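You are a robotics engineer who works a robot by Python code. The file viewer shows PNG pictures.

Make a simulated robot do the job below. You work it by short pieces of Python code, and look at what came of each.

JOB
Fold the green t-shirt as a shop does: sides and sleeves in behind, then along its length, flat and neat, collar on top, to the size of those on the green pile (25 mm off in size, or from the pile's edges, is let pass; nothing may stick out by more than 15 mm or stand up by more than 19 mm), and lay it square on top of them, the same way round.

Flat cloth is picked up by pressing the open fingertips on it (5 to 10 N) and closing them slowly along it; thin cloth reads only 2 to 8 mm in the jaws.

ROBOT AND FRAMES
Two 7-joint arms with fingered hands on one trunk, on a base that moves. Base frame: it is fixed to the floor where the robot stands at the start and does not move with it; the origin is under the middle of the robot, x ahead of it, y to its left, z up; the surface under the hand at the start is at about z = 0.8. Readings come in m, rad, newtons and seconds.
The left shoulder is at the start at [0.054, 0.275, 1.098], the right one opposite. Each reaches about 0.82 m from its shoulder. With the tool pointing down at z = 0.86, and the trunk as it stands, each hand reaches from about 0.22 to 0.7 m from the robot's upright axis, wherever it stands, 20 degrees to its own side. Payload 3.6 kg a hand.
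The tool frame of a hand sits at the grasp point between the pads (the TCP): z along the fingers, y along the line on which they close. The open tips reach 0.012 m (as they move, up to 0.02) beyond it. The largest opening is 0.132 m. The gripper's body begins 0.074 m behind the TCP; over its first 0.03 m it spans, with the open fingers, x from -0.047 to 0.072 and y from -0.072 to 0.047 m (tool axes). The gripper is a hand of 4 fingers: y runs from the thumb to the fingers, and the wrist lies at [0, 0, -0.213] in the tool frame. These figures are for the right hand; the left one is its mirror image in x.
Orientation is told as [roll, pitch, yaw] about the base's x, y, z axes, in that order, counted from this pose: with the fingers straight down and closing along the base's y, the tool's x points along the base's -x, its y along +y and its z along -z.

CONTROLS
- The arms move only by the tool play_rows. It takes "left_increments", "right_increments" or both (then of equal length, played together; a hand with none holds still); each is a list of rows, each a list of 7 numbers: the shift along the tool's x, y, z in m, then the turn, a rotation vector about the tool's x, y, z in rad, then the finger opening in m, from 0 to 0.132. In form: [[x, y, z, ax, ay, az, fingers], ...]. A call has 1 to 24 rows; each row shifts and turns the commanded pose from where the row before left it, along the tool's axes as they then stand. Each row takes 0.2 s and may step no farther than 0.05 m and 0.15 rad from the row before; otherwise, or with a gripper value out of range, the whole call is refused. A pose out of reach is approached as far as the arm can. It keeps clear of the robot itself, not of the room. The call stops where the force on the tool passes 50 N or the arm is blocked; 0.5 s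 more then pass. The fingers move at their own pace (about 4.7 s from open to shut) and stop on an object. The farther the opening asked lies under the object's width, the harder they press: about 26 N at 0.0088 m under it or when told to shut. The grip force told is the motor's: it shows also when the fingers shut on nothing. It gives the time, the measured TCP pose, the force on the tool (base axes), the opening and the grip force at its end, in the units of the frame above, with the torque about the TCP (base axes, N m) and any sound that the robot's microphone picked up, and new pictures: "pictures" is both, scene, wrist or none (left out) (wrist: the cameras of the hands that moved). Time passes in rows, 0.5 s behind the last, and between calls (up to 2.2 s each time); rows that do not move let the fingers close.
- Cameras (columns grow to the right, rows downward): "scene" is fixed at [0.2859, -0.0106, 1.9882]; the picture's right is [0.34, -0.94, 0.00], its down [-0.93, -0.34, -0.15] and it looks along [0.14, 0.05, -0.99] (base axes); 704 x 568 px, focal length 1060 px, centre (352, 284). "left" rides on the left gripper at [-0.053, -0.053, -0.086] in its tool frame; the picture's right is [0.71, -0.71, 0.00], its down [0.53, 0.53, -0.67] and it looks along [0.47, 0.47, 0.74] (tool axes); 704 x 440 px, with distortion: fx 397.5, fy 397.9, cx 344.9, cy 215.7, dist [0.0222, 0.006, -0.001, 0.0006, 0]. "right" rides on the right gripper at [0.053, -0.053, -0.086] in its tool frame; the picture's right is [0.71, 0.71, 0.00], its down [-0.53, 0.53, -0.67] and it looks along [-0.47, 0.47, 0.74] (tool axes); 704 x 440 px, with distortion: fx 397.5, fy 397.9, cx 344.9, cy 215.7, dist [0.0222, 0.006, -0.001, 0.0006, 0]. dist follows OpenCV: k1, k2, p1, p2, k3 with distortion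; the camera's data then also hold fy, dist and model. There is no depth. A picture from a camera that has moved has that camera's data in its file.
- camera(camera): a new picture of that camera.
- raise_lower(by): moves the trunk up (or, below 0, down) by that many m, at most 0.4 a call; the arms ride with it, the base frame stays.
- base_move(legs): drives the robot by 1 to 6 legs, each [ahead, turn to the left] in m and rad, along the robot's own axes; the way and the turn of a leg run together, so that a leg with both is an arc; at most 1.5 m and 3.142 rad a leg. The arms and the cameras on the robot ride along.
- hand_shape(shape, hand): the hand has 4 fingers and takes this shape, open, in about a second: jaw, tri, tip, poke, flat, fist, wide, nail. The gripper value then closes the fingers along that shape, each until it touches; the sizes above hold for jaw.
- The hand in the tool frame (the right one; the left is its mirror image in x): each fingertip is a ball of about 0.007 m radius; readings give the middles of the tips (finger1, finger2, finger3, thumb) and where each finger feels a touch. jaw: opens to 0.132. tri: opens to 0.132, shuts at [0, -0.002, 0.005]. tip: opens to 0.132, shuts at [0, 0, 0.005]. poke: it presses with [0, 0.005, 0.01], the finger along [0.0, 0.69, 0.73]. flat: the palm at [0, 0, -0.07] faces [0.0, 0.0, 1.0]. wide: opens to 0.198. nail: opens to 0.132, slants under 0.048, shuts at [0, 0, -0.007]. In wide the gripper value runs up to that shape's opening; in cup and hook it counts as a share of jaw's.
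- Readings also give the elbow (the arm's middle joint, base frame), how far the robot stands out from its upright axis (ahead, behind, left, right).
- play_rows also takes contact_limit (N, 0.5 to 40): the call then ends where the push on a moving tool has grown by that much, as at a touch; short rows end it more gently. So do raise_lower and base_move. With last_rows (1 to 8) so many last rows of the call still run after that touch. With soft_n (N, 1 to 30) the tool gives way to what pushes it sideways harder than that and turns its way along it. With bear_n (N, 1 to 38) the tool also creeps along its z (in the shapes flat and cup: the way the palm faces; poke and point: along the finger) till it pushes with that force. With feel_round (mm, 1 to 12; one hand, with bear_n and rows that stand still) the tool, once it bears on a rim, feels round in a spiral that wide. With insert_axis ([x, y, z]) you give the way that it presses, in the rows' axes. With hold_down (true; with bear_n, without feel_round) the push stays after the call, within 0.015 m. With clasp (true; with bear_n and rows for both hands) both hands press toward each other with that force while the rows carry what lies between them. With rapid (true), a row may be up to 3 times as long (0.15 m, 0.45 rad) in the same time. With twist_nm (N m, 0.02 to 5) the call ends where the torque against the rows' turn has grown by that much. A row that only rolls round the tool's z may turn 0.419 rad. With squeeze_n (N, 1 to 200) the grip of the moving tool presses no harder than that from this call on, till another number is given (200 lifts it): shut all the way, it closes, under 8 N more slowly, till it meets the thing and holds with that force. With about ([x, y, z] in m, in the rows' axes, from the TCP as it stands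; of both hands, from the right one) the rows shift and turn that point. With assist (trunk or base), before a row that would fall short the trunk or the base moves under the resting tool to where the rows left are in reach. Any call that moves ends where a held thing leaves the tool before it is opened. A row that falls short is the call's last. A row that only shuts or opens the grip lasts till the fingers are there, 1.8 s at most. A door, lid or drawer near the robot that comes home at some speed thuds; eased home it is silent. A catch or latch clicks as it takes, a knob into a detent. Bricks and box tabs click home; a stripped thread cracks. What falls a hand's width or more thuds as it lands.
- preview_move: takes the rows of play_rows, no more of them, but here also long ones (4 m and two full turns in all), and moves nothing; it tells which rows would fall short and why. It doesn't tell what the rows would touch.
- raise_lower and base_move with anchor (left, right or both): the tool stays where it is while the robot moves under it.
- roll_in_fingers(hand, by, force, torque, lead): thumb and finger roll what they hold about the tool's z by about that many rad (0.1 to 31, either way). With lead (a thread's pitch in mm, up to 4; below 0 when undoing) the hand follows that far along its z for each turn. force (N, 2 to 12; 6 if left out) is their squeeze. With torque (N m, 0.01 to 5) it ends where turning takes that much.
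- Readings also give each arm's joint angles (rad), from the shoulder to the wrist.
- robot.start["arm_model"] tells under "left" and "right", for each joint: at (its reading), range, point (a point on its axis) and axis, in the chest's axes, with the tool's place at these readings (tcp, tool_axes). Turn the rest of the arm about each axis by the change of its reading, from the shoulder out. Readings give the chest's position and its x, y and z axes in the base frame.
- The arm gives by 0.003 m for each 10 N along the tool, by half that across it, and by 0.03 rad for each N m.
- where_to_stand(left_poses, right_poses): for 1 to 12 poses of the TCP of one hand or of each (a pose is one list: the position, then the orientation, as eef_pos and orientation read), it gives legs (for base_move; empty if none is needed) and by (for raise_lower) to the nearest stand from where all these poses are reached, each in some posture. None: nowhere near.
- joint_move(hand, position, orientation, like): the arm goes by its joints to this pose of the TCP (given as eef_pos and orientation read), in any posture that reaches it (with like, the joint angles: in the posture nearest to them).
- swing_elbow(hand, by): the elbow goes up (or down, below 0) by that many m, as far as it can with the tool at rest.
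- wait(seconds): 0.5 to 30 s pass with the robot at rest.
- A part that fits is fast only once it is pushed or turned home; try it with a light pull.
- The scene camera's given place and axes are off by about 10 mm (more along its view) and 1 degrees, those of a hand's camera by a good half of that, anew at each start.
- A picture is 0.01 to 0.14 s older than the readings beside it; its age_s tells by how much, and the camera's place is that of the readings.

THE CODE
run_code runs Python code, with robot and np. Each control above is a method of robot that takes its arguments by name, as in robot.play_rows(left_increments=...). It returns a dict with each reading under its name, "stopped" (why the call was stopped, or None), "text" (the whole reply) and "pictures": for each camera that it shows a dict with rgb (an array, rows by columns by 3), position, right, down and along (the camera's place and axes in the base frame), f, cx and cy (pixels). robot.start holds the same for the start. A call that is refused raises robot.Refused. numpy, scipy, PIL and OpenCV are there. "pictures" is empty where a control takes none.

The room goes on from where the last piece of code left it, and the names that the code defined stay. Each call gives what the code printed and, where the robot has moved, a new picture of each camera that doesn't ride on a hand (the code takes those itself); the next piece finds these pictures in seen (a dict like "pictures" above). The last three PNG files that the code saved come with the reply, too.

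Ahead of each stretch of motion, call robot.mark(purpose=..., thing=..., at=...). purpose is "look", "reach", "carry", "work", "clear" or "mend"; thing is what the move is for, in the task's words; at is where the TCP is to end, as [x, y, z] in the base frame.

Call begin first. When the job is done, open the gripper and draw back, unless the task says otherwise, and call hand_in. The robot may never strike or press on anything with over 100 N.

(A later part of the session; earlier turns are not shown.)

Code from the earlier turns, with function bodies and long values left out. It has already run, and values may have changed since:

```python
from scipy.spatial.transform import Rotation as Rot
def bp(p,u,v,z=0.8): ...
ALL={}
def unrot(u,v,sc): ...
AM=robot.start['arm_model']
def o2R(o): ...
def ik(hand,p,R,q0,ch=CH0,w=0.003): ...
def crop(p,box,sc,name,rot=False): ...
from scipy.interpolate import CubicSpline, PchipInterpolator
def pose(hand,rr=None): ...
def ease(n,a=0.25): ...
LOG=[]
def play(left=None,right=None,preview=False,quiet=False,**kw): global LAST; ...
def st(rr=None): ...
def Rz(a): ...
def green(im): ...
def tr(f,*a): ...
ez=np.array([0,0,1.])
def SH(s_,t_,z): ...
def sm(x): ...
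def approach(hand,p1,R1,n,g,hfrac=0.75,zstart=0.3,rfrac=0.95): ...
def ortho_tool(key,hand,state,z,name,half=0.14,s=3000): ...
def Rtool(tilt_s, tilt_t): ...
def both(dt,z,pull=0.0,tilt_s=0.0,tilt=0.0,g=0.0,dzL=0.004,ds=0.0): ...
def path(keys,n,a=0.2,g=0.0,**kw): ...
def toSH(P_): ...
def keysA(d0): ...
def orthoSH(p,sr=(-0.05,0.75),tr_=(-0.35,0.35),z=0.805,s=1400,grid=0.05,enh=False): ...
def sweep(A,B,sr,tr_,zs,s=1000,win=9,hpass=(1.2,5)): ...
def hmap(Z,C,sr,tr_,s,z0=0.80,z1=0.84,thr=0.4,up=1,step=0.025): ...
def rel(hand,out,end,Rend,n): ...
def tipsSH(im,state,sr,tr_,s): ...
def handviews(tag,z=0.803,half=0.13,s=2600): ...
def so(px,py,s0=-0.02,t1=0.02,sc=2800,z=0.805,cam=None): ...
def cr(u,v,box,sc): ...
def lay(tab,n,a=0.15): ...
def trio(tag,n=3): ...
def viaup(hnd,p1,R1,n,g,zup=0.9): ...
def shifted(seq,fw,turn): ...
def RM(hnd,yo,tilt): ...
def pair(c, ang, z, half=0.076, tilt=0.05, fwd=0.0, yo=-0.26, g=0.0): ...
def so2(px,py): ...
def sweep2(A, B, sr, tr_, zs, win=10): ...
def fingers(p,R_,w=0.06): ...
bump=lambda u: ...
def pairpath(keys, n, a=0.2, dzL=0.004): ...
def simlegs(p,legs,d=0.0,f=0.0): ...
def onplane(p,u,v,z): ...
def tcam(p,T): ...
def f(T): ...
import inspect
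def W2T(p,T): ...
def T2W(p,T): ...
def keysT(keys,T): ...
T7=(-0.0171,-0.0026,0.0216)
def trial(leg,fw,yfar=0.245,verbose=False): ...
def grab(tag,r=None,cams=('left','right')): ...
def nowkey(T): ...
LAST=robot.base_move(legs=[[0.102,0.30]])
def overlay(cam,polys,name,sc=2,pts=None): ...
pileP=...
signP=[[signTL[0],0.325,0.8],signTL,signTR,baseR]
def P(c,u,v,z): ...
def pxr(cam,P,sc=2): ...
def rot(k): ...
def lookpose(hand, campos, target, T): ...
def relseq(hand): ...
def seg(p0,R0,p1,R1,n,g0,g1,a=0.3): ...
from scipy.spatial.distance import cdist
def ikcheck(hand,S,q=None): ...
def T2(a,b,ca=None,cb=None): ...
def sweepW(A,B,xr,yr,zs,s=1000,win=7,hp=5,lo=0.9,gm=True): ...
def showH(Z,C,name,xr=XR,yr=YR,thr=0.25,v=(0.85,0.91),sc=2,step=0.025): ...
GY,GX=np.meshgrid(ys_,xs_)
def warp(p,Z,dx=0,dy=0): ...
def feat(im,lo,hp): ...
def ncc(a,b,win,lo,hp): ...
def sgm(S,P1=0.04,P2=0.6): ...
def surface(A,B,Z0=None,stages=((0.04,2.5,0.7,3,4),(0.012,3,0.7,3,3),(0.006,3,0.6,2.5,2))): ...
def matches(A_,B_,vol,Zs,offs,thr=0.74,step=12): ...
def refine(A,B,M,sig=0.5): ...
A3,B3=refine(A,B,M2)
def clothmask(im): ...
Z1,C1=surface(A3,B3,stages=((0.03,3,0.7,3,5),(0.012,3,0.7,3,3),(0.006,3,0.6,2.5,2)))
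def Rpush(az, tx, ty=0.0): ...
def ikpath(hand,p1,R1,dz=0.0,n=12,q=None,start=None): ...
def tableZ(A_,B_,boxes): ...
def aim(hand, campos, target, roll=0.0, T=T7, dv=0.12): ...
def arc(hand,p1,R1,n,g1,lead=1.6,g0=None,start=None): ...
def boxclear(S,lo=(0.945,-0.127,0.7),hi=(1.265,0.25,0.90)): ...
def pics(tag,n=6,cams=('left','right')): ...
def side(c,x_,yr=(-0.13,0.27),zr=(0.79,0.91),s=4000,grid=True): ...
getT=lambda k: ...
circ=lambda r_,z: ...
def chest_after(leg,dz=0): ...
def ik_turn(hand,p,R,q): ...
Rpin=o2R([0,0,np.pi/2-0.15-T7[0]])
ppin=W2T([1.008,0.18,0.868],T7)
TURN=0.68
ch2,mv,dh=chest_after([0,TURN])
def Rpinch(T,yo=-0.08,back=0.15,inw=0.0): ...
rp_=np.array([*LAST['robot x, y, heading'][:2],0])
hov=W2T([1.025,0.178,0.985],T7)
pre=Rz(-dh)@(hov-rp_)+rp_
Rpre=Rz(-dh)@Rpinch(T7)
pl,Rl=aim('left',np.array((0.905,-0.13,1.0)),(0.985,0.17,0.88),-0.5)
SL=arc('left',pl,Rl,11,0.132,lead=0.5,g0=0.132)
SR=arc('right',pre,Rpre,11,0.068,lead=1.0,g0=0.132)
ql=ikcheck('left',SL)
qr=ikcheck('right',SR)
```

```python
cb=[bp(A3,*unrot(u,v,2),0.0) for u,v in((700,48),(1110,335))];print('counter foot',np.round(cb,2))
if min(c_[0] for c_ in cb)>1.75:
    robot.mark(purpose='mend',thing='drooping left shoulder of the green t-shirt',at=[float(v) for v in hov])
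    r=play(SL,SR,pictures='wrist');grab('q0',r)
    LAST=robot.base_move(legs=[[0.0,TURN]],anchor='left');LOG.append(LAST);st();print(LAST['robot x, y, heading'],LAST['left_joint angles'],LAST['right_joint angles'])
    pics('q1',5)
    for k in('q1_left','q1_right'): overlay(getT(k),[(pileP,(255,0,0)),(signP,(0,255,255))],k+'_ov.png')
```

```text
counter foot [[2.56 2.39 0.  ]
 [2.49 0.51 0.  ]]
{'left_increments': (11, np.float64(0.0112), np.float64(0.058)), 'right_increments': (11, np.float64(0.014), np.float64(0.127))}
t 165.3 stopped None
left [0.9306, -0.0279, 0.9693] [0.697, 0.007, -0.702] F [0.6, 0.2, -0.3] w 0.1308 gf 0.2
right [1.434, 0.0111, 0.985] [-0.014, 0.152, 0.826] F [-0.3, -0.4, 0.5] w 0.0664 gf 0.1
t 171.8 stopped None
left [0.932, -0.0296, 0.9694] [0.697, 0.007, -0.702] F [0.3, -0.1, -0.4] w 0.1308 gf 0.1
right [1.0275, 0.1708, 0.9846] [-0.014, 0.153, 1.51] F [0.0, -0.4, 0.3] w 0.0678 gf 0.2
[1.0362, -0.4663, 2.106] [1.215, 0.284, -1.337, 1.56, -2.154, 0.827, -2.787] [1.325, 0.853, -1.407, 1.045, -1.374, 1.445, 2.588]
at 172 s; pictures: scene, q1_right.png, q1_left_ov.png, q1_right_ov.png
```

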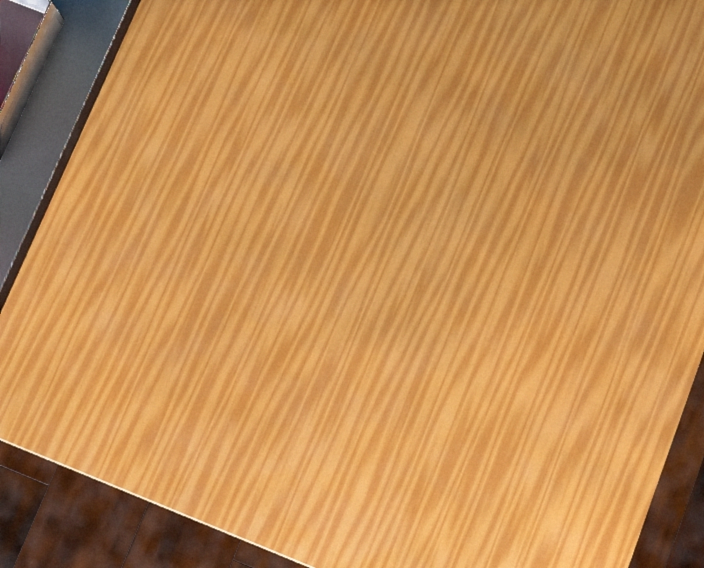

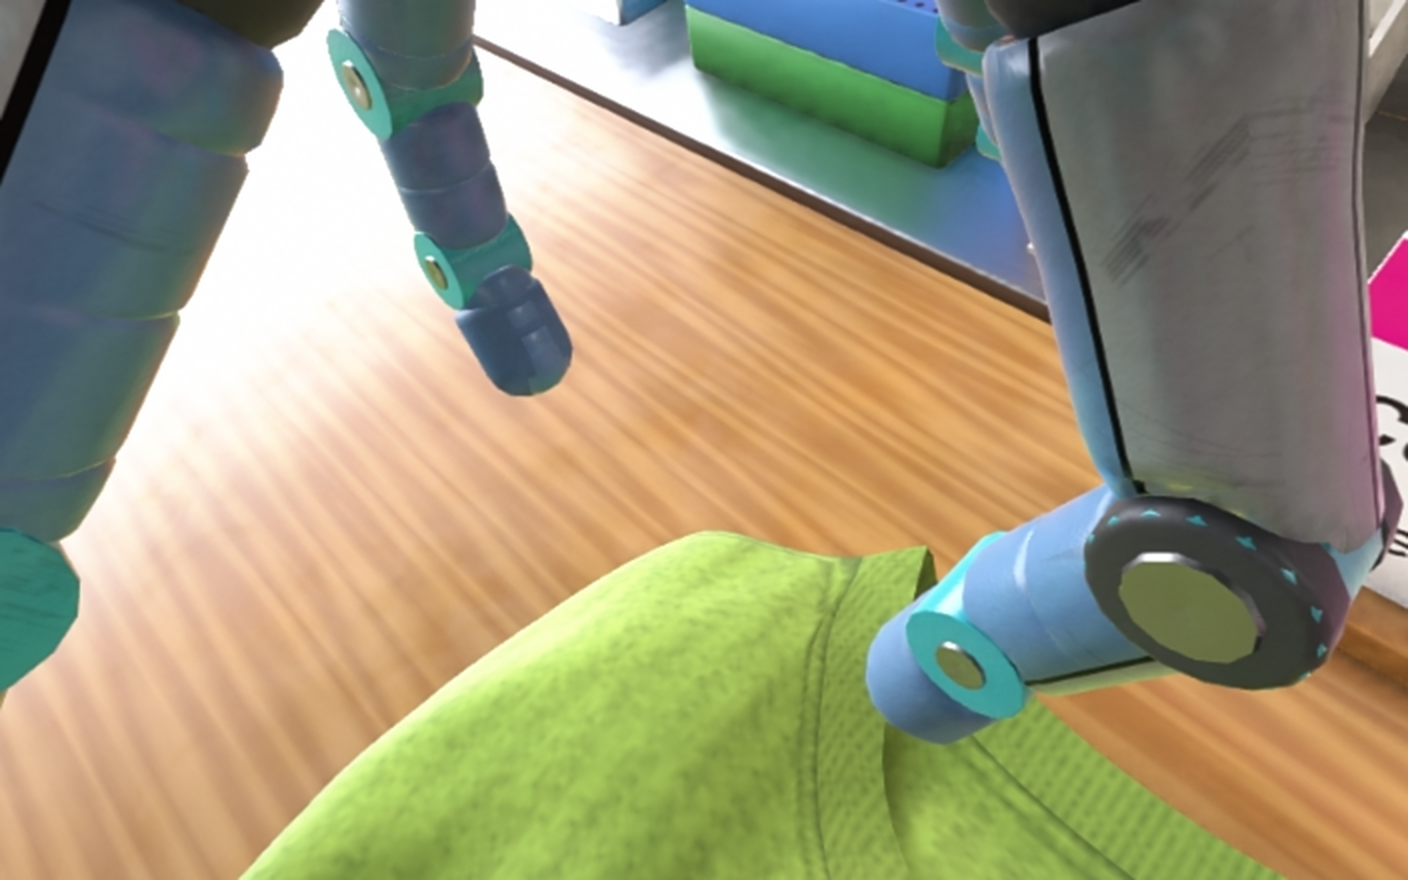

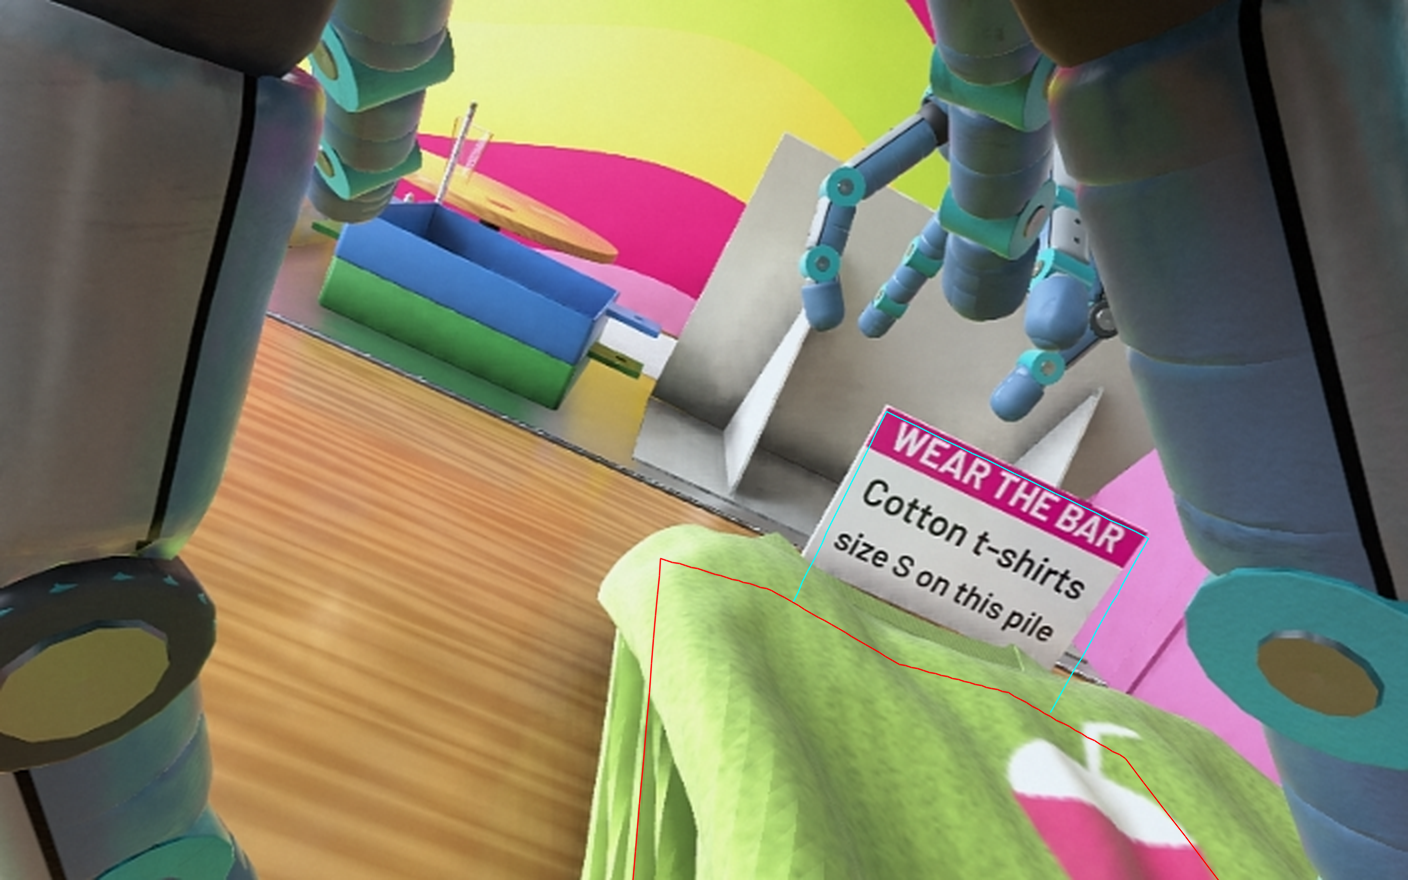

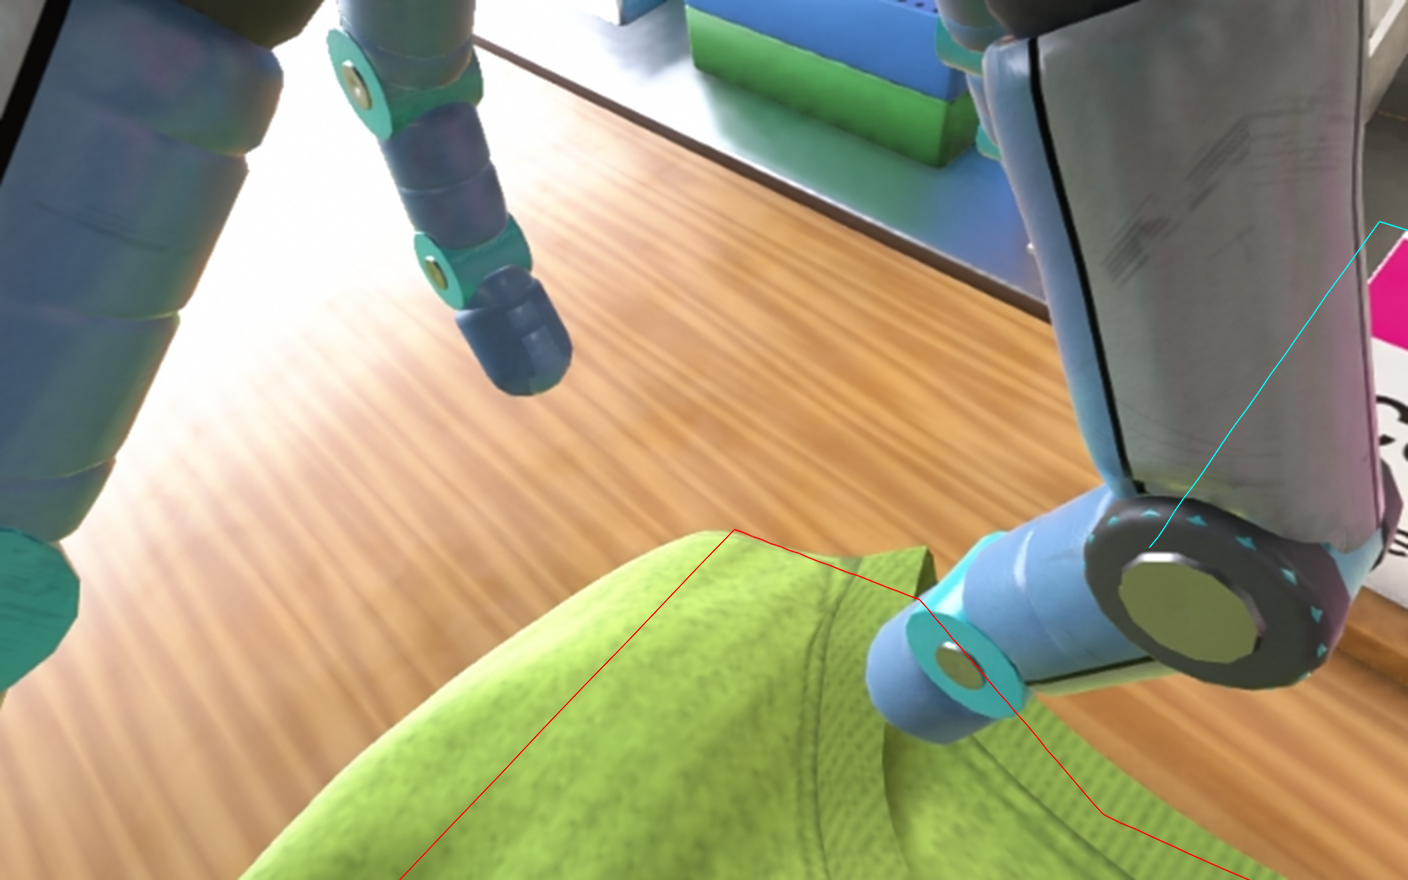

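```python
print(LAST['chest position'],LAST['chest axes'])
Q=getT('q1_right');QL=getT('q1_left')
print('collar tip predicted',pxr(Q,[1.0331,0.247,0.8613]),'seen (924,547)',pxr(QL,[1.0331,0.247,0.8613]),'seen (778,533)')
def shifted(c,d): q=dict(c);q['position']=c['position']+np.array(d);return q
ref=feat(warp(A3,Z1),0.7,3)
def fitcam(c,mask,rng=0.012):
    best=(-1,None)
    def sc(d):
        f=feat(warp(shifted(c,d),Z1),0.7,3);return (f*ref)[mask].mean()/np.sqrt((f*f)[mask].mean()*(ref*ref)[mask].mean())
    for dz in(-0.004,0,0.004):
        f=feat(warp(shifted(c,[0,0,dz]),Z1),0.7,3);n=int(rng*1000)
        for i in range(-n,n+1):
            for j in range(-n,n+1):
                g=np.roll(f,(i,j),(0,1));v=(g*ref)[mask].mean()
                if v>best[0]: best=(v,np.array([-i*0.001,-j*0.001,dz]))
    from scipy.optimize import minimize
    s=minimize(lambda d:-sc(d*0.001),best[1]*1000,method='Nelder-Mead',options=dict(xatol=0.1,fatol=1e-4,initial_simplex=best[1]*1000+np.vstack([np.zeros(3),np.eye(3)*1.0])))
    return s.x*0.001,-s.fun
dR,v=fitcam(Q,(GX>0.995)&(GX<1.045)&(GY>0.14)&(GY<0.2));print('right offset',dR.round(4),round(v,2))
dL,v=fitcam(QL,(GX>0.99)&(GX<1.14)&(GY>0.03)&(GY<0.13));print('left offset',dL.round(4),round(v,2))
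pR,RR=pose('right')
for t in LAST['right_fingertips']: X=T2W(pR+RR@np.array(t),T7);print(X.round(3),pxr(shifted(QL,dL),X+dR).round())
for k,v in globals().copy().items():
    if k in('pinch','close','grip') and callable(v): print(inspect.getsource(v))
```

```text
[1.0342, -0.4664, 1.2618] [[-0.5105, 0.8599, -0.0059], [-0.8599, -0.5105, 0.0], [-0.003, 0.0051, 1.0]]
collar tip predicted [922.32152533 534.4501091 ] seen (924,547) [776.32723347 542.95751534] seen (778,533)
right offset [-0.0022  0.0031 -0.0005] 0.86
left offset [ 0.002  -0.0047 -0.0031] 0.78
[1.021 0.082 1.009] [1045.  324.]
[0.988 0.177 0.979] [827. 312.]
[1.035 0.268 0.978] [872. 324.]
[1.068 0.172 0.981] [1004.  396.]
at 172 s; pictures: none, as the robot has not moved
```

```python
def RW(p): return W2T(np.array(p)-dR,T7)      # true place -> told place, right hand
def WR(): return T2W(pose('right')[0],T7)+dR
tgt=RW([1.012,0.176,0.886])
S=arc('right',tgt,Rpinch(T7),7,0.048,lead=1.8)
robot.mark(purpose='mend',thing='drooping left shoulder of the green t-shirt',at=[float(v) for v in tgt])
r=play(None,S);pics('q2',3);print(WR().round(4),LAST['right_fingertips'],[k for k in LAST if 'touch' in k])
pR,RR=pose('right')
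for t in LAST['right_fingertips']: print((T2W(pR+RR@np.array(t),T7)+dR).round(3))
crop(ALL['q2_left'],(260,190,520,400),5,'cl.png',True)
```

```text
{'right_increments': (7, np.float64(0.021), np.float64(0.001))}
t 173.5 stopped None
left [0.9322, -0.029, 0.9692] [0.696, 0.007, -0.7] F [0.1, -0.1, -0.2] w 0.1308 gf 0.0
right [1.0141, 0.1689, 0.8861] [-0.011, 0.154, 1.506] F [0.2, -0.4, 0.4] w 0.0489 gf 0.0
[1.0121 0.1763 0.8856] [[0.0959, -0.0005, -0.0094], [-0.0004, 0.0311, 0.0049], [-0.096, -0.0004, -0.0094], [0.0, -0.0297, 0.0043]] []
[1.005 0.083 0.91 ]
[0.981 0.178 0.88 ]
[1.02  0.272 0.88 ]
[1.042 0.173 0.882]
at 174 s; pictures: scene, q2_left.png, q2_right.png, cl.png
```

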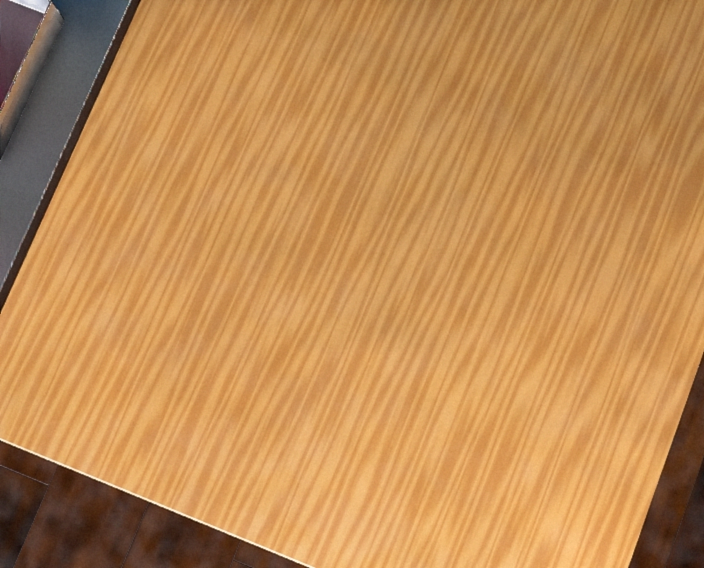

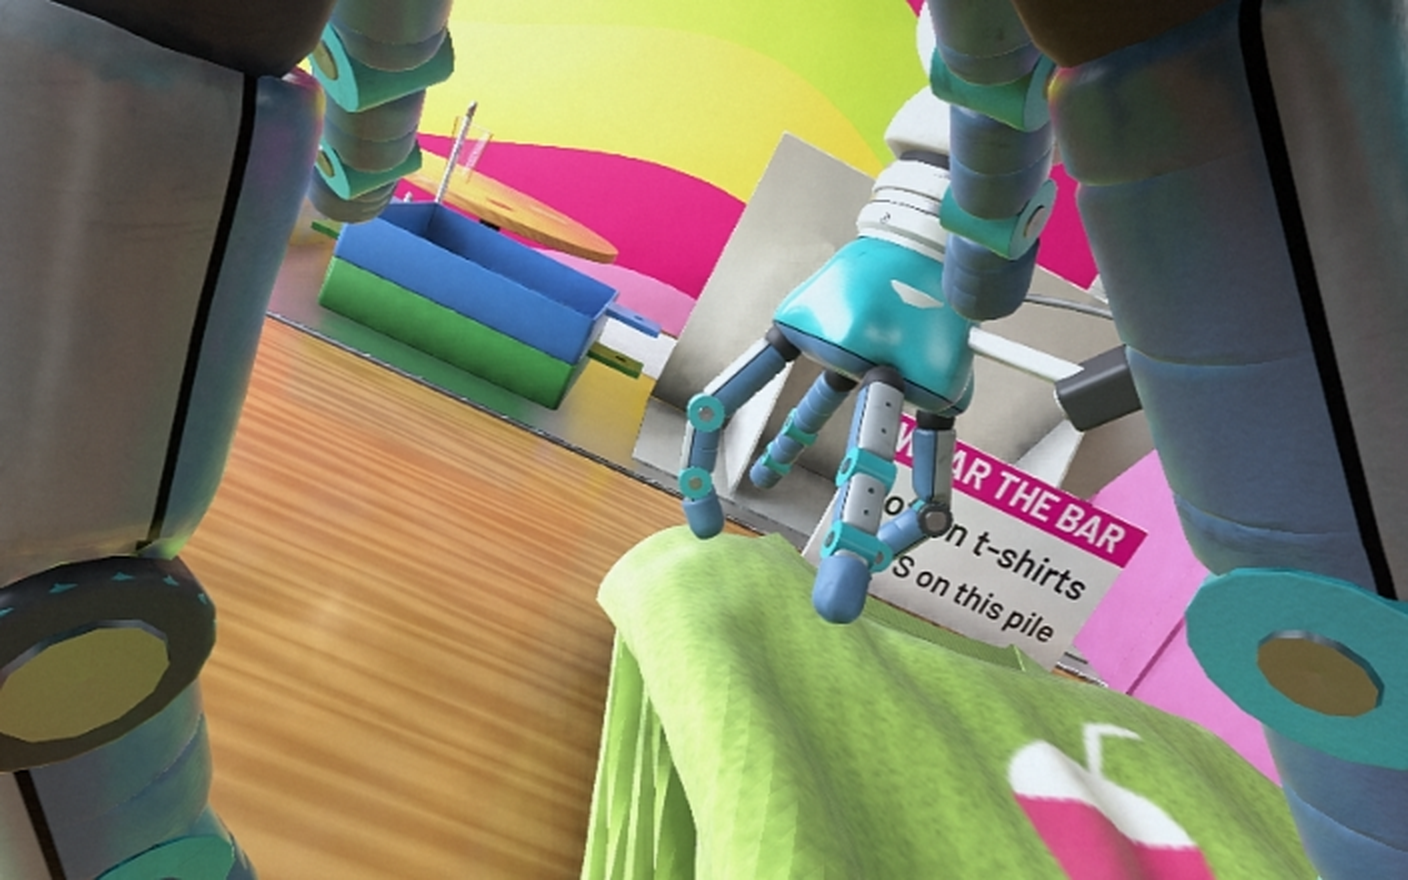

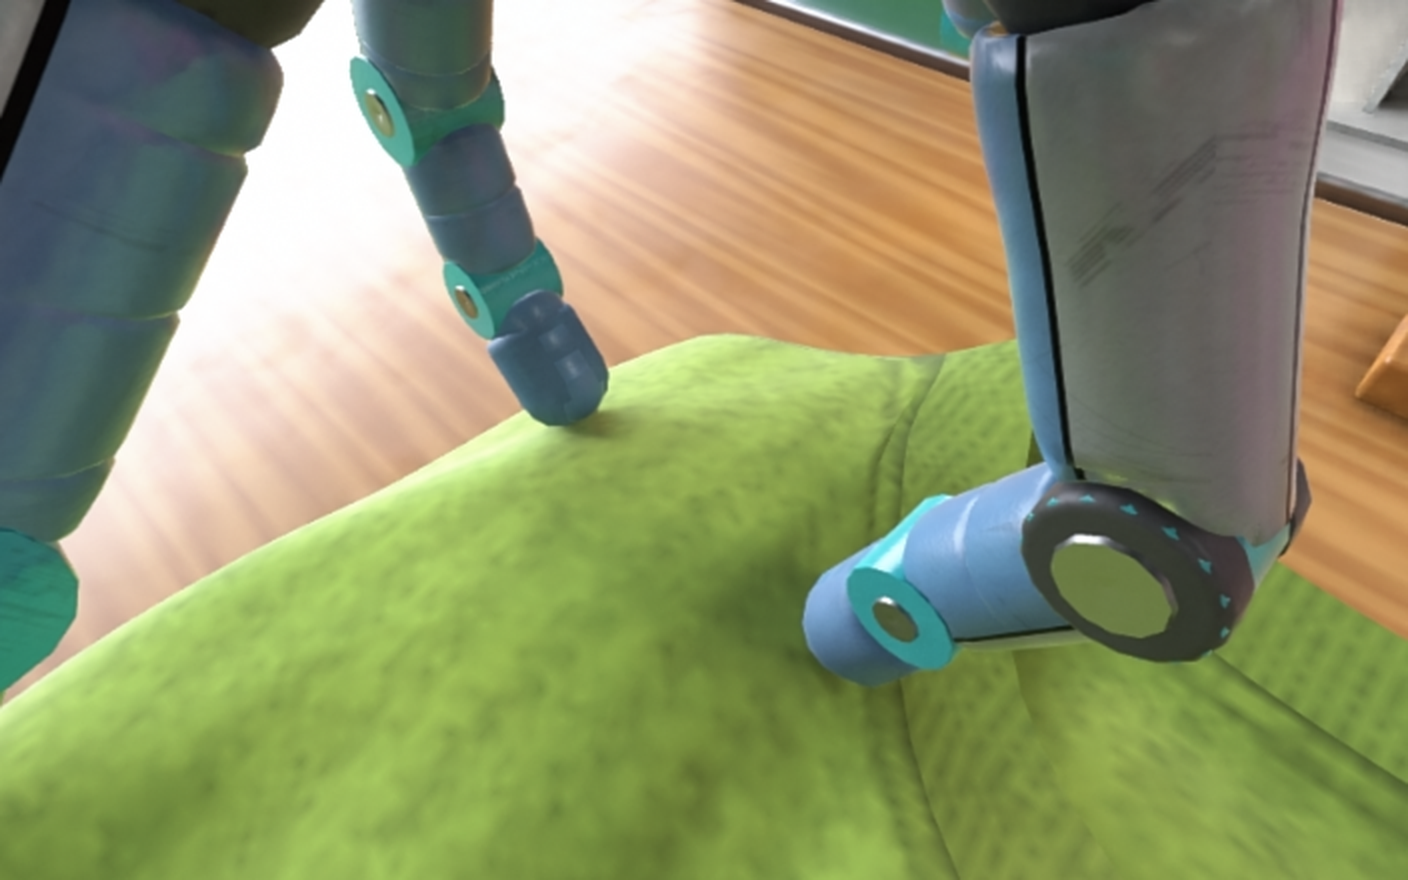

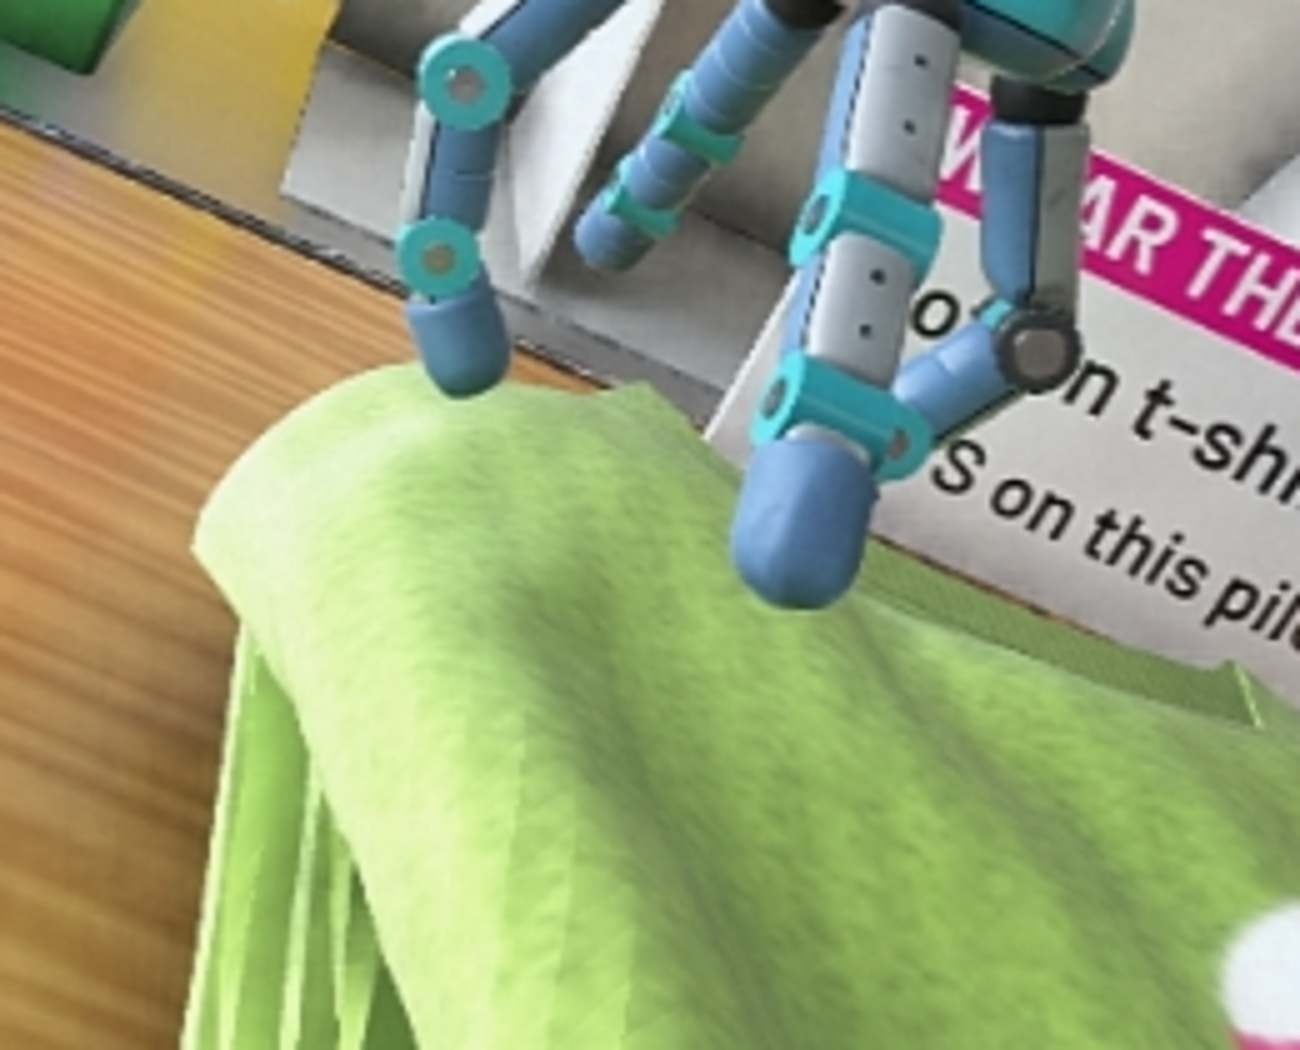

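```python
rows=[[0,0,0.004,0,0,0,0.048],[0,0,0.004,0,0,0,0.048]]+[[0,0,0,0,0,0,0.048]]*4+[[0,0,0,0,0,0,g] for g in(0.043,0.038,0.033,0.028,0.023,0.018,0.013,0.006,0.0,0.0)]
LAST=robot.play_rows(right_increments=rows,bear_n=6);LOG.append(LAST);st();print([l for l in LAST['text'].split('\n') if 'touch' in l or 'bear' in l or 'sound' in l])
pics('q3',3);print(WR().round(4),LAST['right_fingertips'])
crop(ALL['q3_left'],(260,190,520,400),5,'cl.png',True)
```

```text
t 178.3 stopped None
left [0.9328, -0.0301, 0.9692] [0.696, 0.007, -0.701] F [0.3, -0.1, -0.1] w 0.1308 gf 0.1
right [1.0147, 0.1658, 0.8695] [-0.012, 0.15, 1.506] F [2.0, -0.2, 6.1] w 0.0237 gf 25.9
['right_touch: [-, -, [-0.0746, -0.0021, 0.0074], -]']
[1.0126 0.1732 0.869 ] [[0.0836, -0.0004, -0.0007], [-0.0006, 0.0085, 0.0002], [-0.0764, 0.0002, 0.0026], [-0.0003, -0.0118, 0.001]]
at 178 s; pictures: scene, q3_left.png, q3_right.png, cl.png
```

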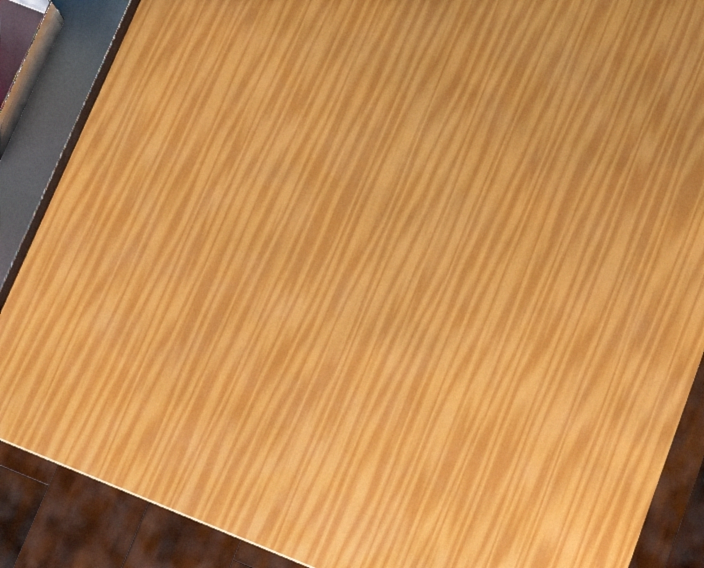

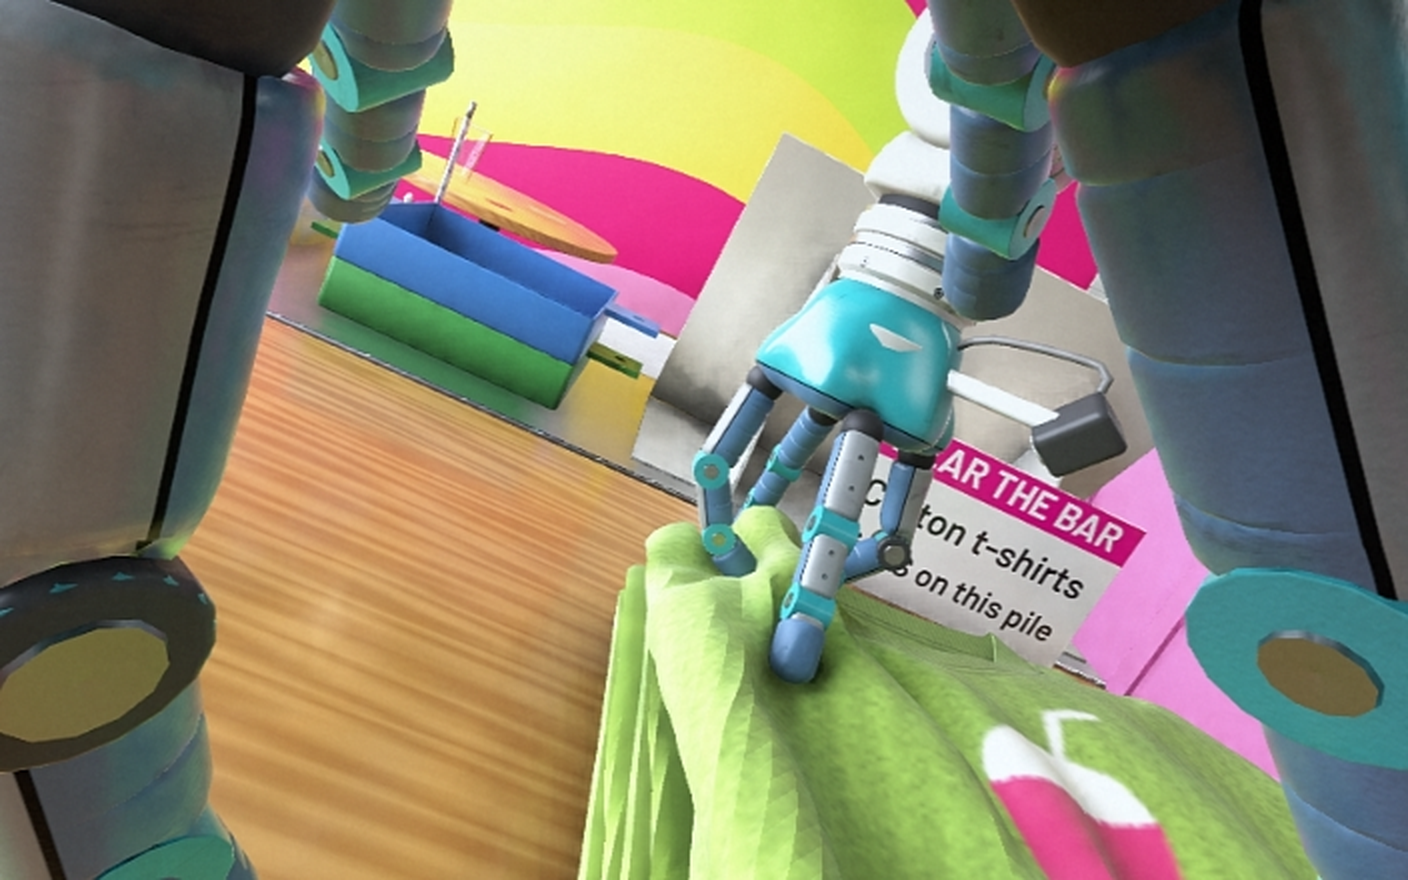

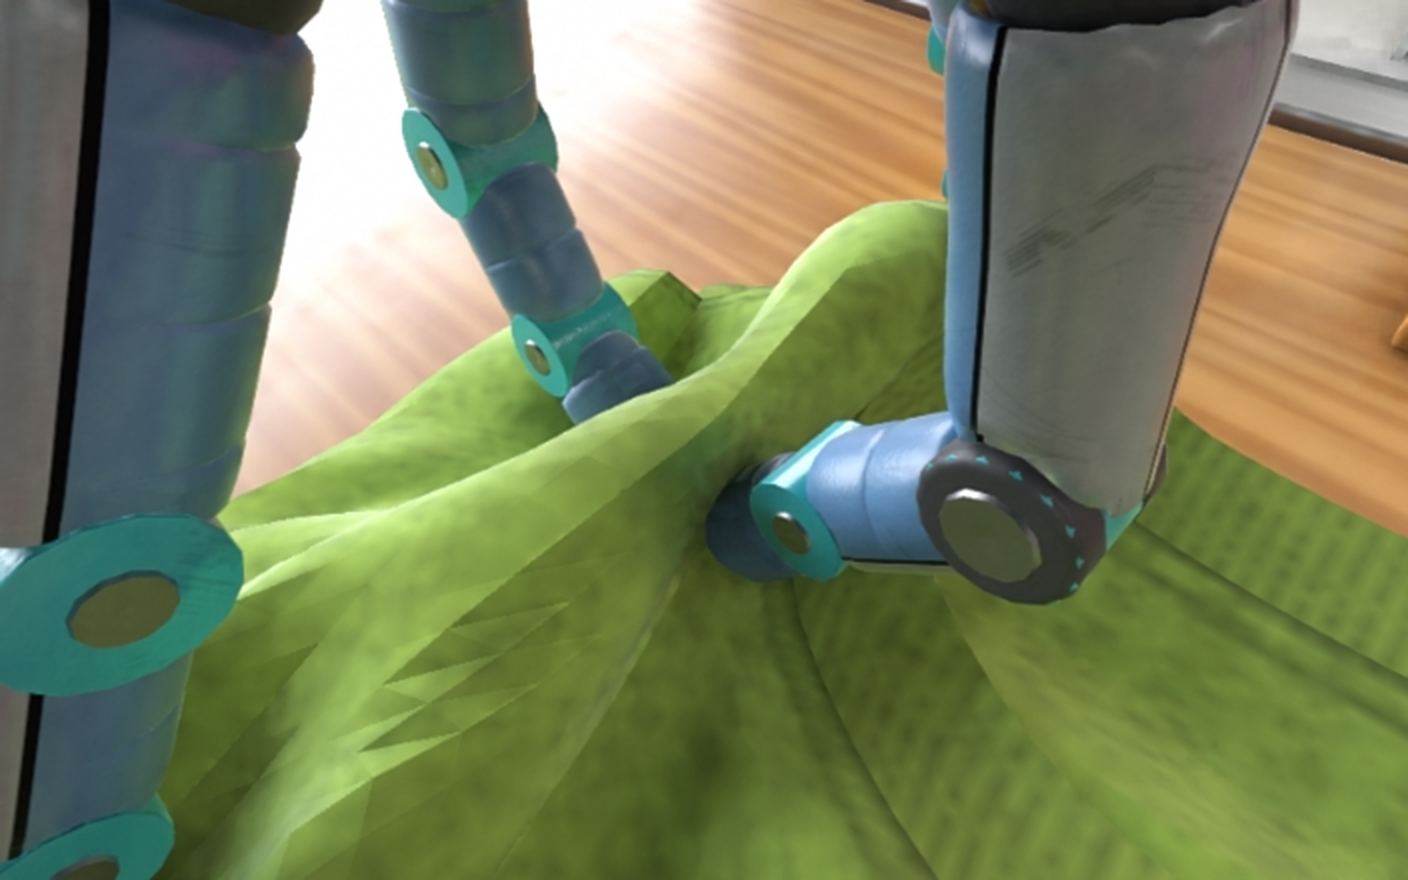

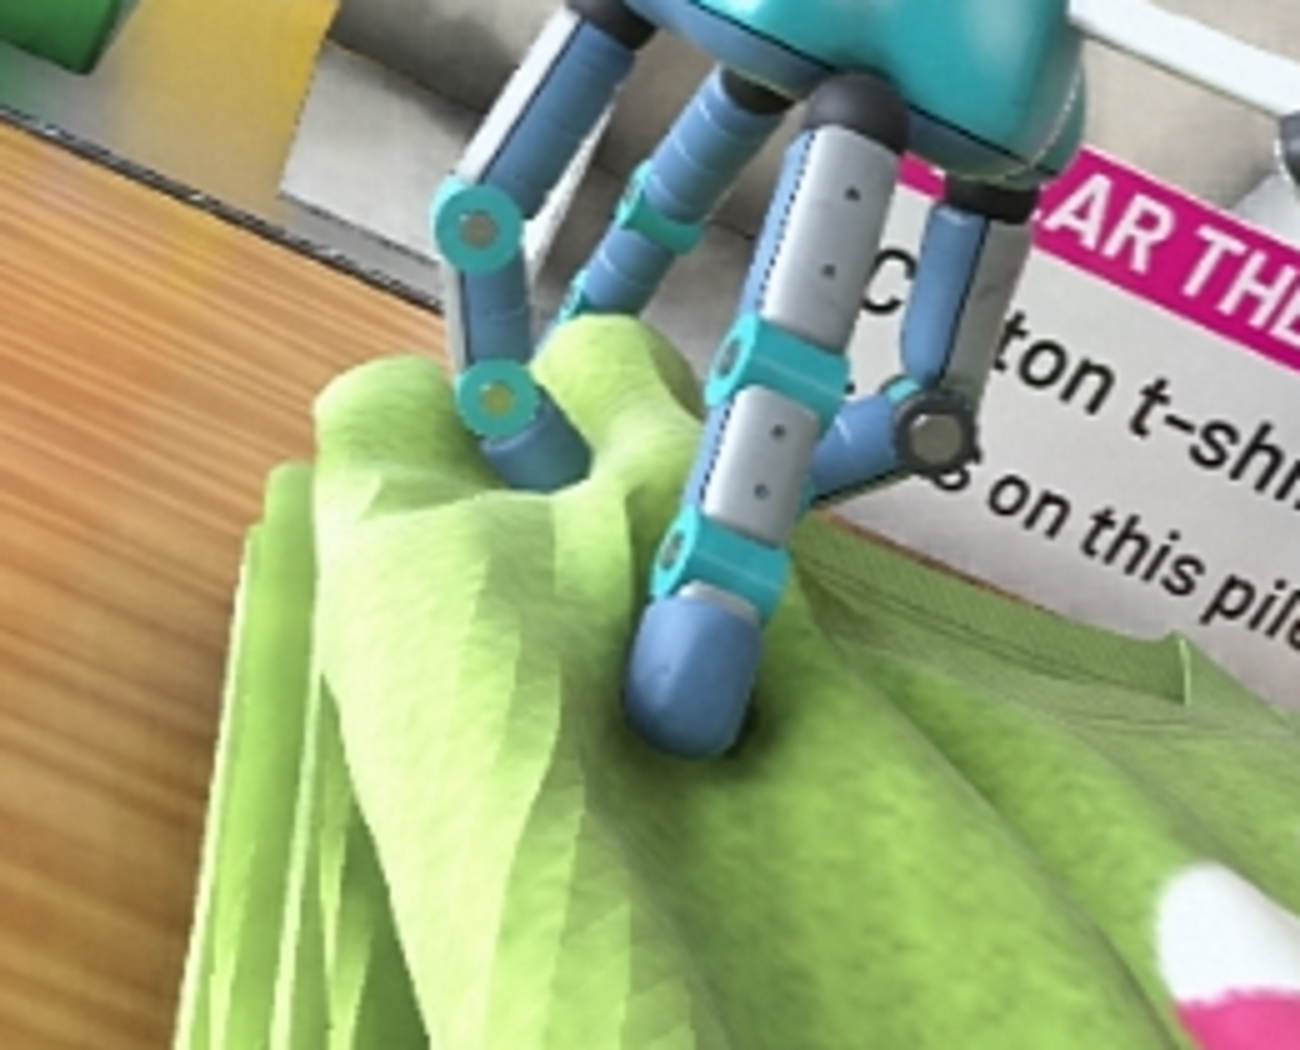

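```python
def rpath(keys,n,a=0.3,g=0.0):
    # keys: true x,y,z,yo,back,inw
    K=np.array(keys,float);d=np.r_[0,np.cumsum(np.linalg.norm(np.diff(K[:,:3],axis=0),axis=1)+0.05*np.abs(np.diff(K[:,5]))+1e-6)];d/=d[-1];f=PchipInterpolator(d,K)
    return [(RW(k[:3]),Rpinch(T7,k[3],k[4],k[5]),g) for k in (f(min(u,1)) for u in ease(n,a))]
w0=WR()
S=rpath([(*w0,-0.08,0.15,0),(w0[0]+0.005,0.172,0.893,-0.08,0.15,0.03),(1.036,0.168,0.922,-0.08,0.12,0.2)],7)
ikcheck('right',S)
robot.mark(purpose='mend',thing='fold the left shoulder corner under',at=[float(v) for v in S[-1][0]])
r=play(None,S);pics('q4',3);print(WR().round(4),LAST['right_fingertips'])
crop(ALL['q4_left'],(260,190,520,400),5,'cl.png',True)
```

```text
right err 0.0 0.0 margin 0.36 dq 0.04 q [ 1.29  0.7  -1.52  0.93 -1.48  1.45  2.64] elbow [1.21 0.01 1.23]
{'right_increments': (7, np.float64(0.011), np.float64(0.055))}
t 180.2 stopped None
left [0.9323, -0.0296, 0.9695] [0.696, 0.007, -0.701] F [0.3, 0.1, -0.3] w 0.1308 gf 0.0
right [1.0375, 0.1613, 0.9203] [-0.211, 0.101, 1.483] F [0.1, -0.6, -0.4] w 0.0206 gf 26.4
[1.0354 0.1683 0.9198] [[0.0838, 0.0005, 0.0008], [0.0, 0.0087, 0.0011], [-0.0759, 0.0004, 0.0043], [-0.0005, -0.0124, 0.0022]]
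at 180 s; pictures: scene, q4_left.png, q4_right.png, cl.png
```

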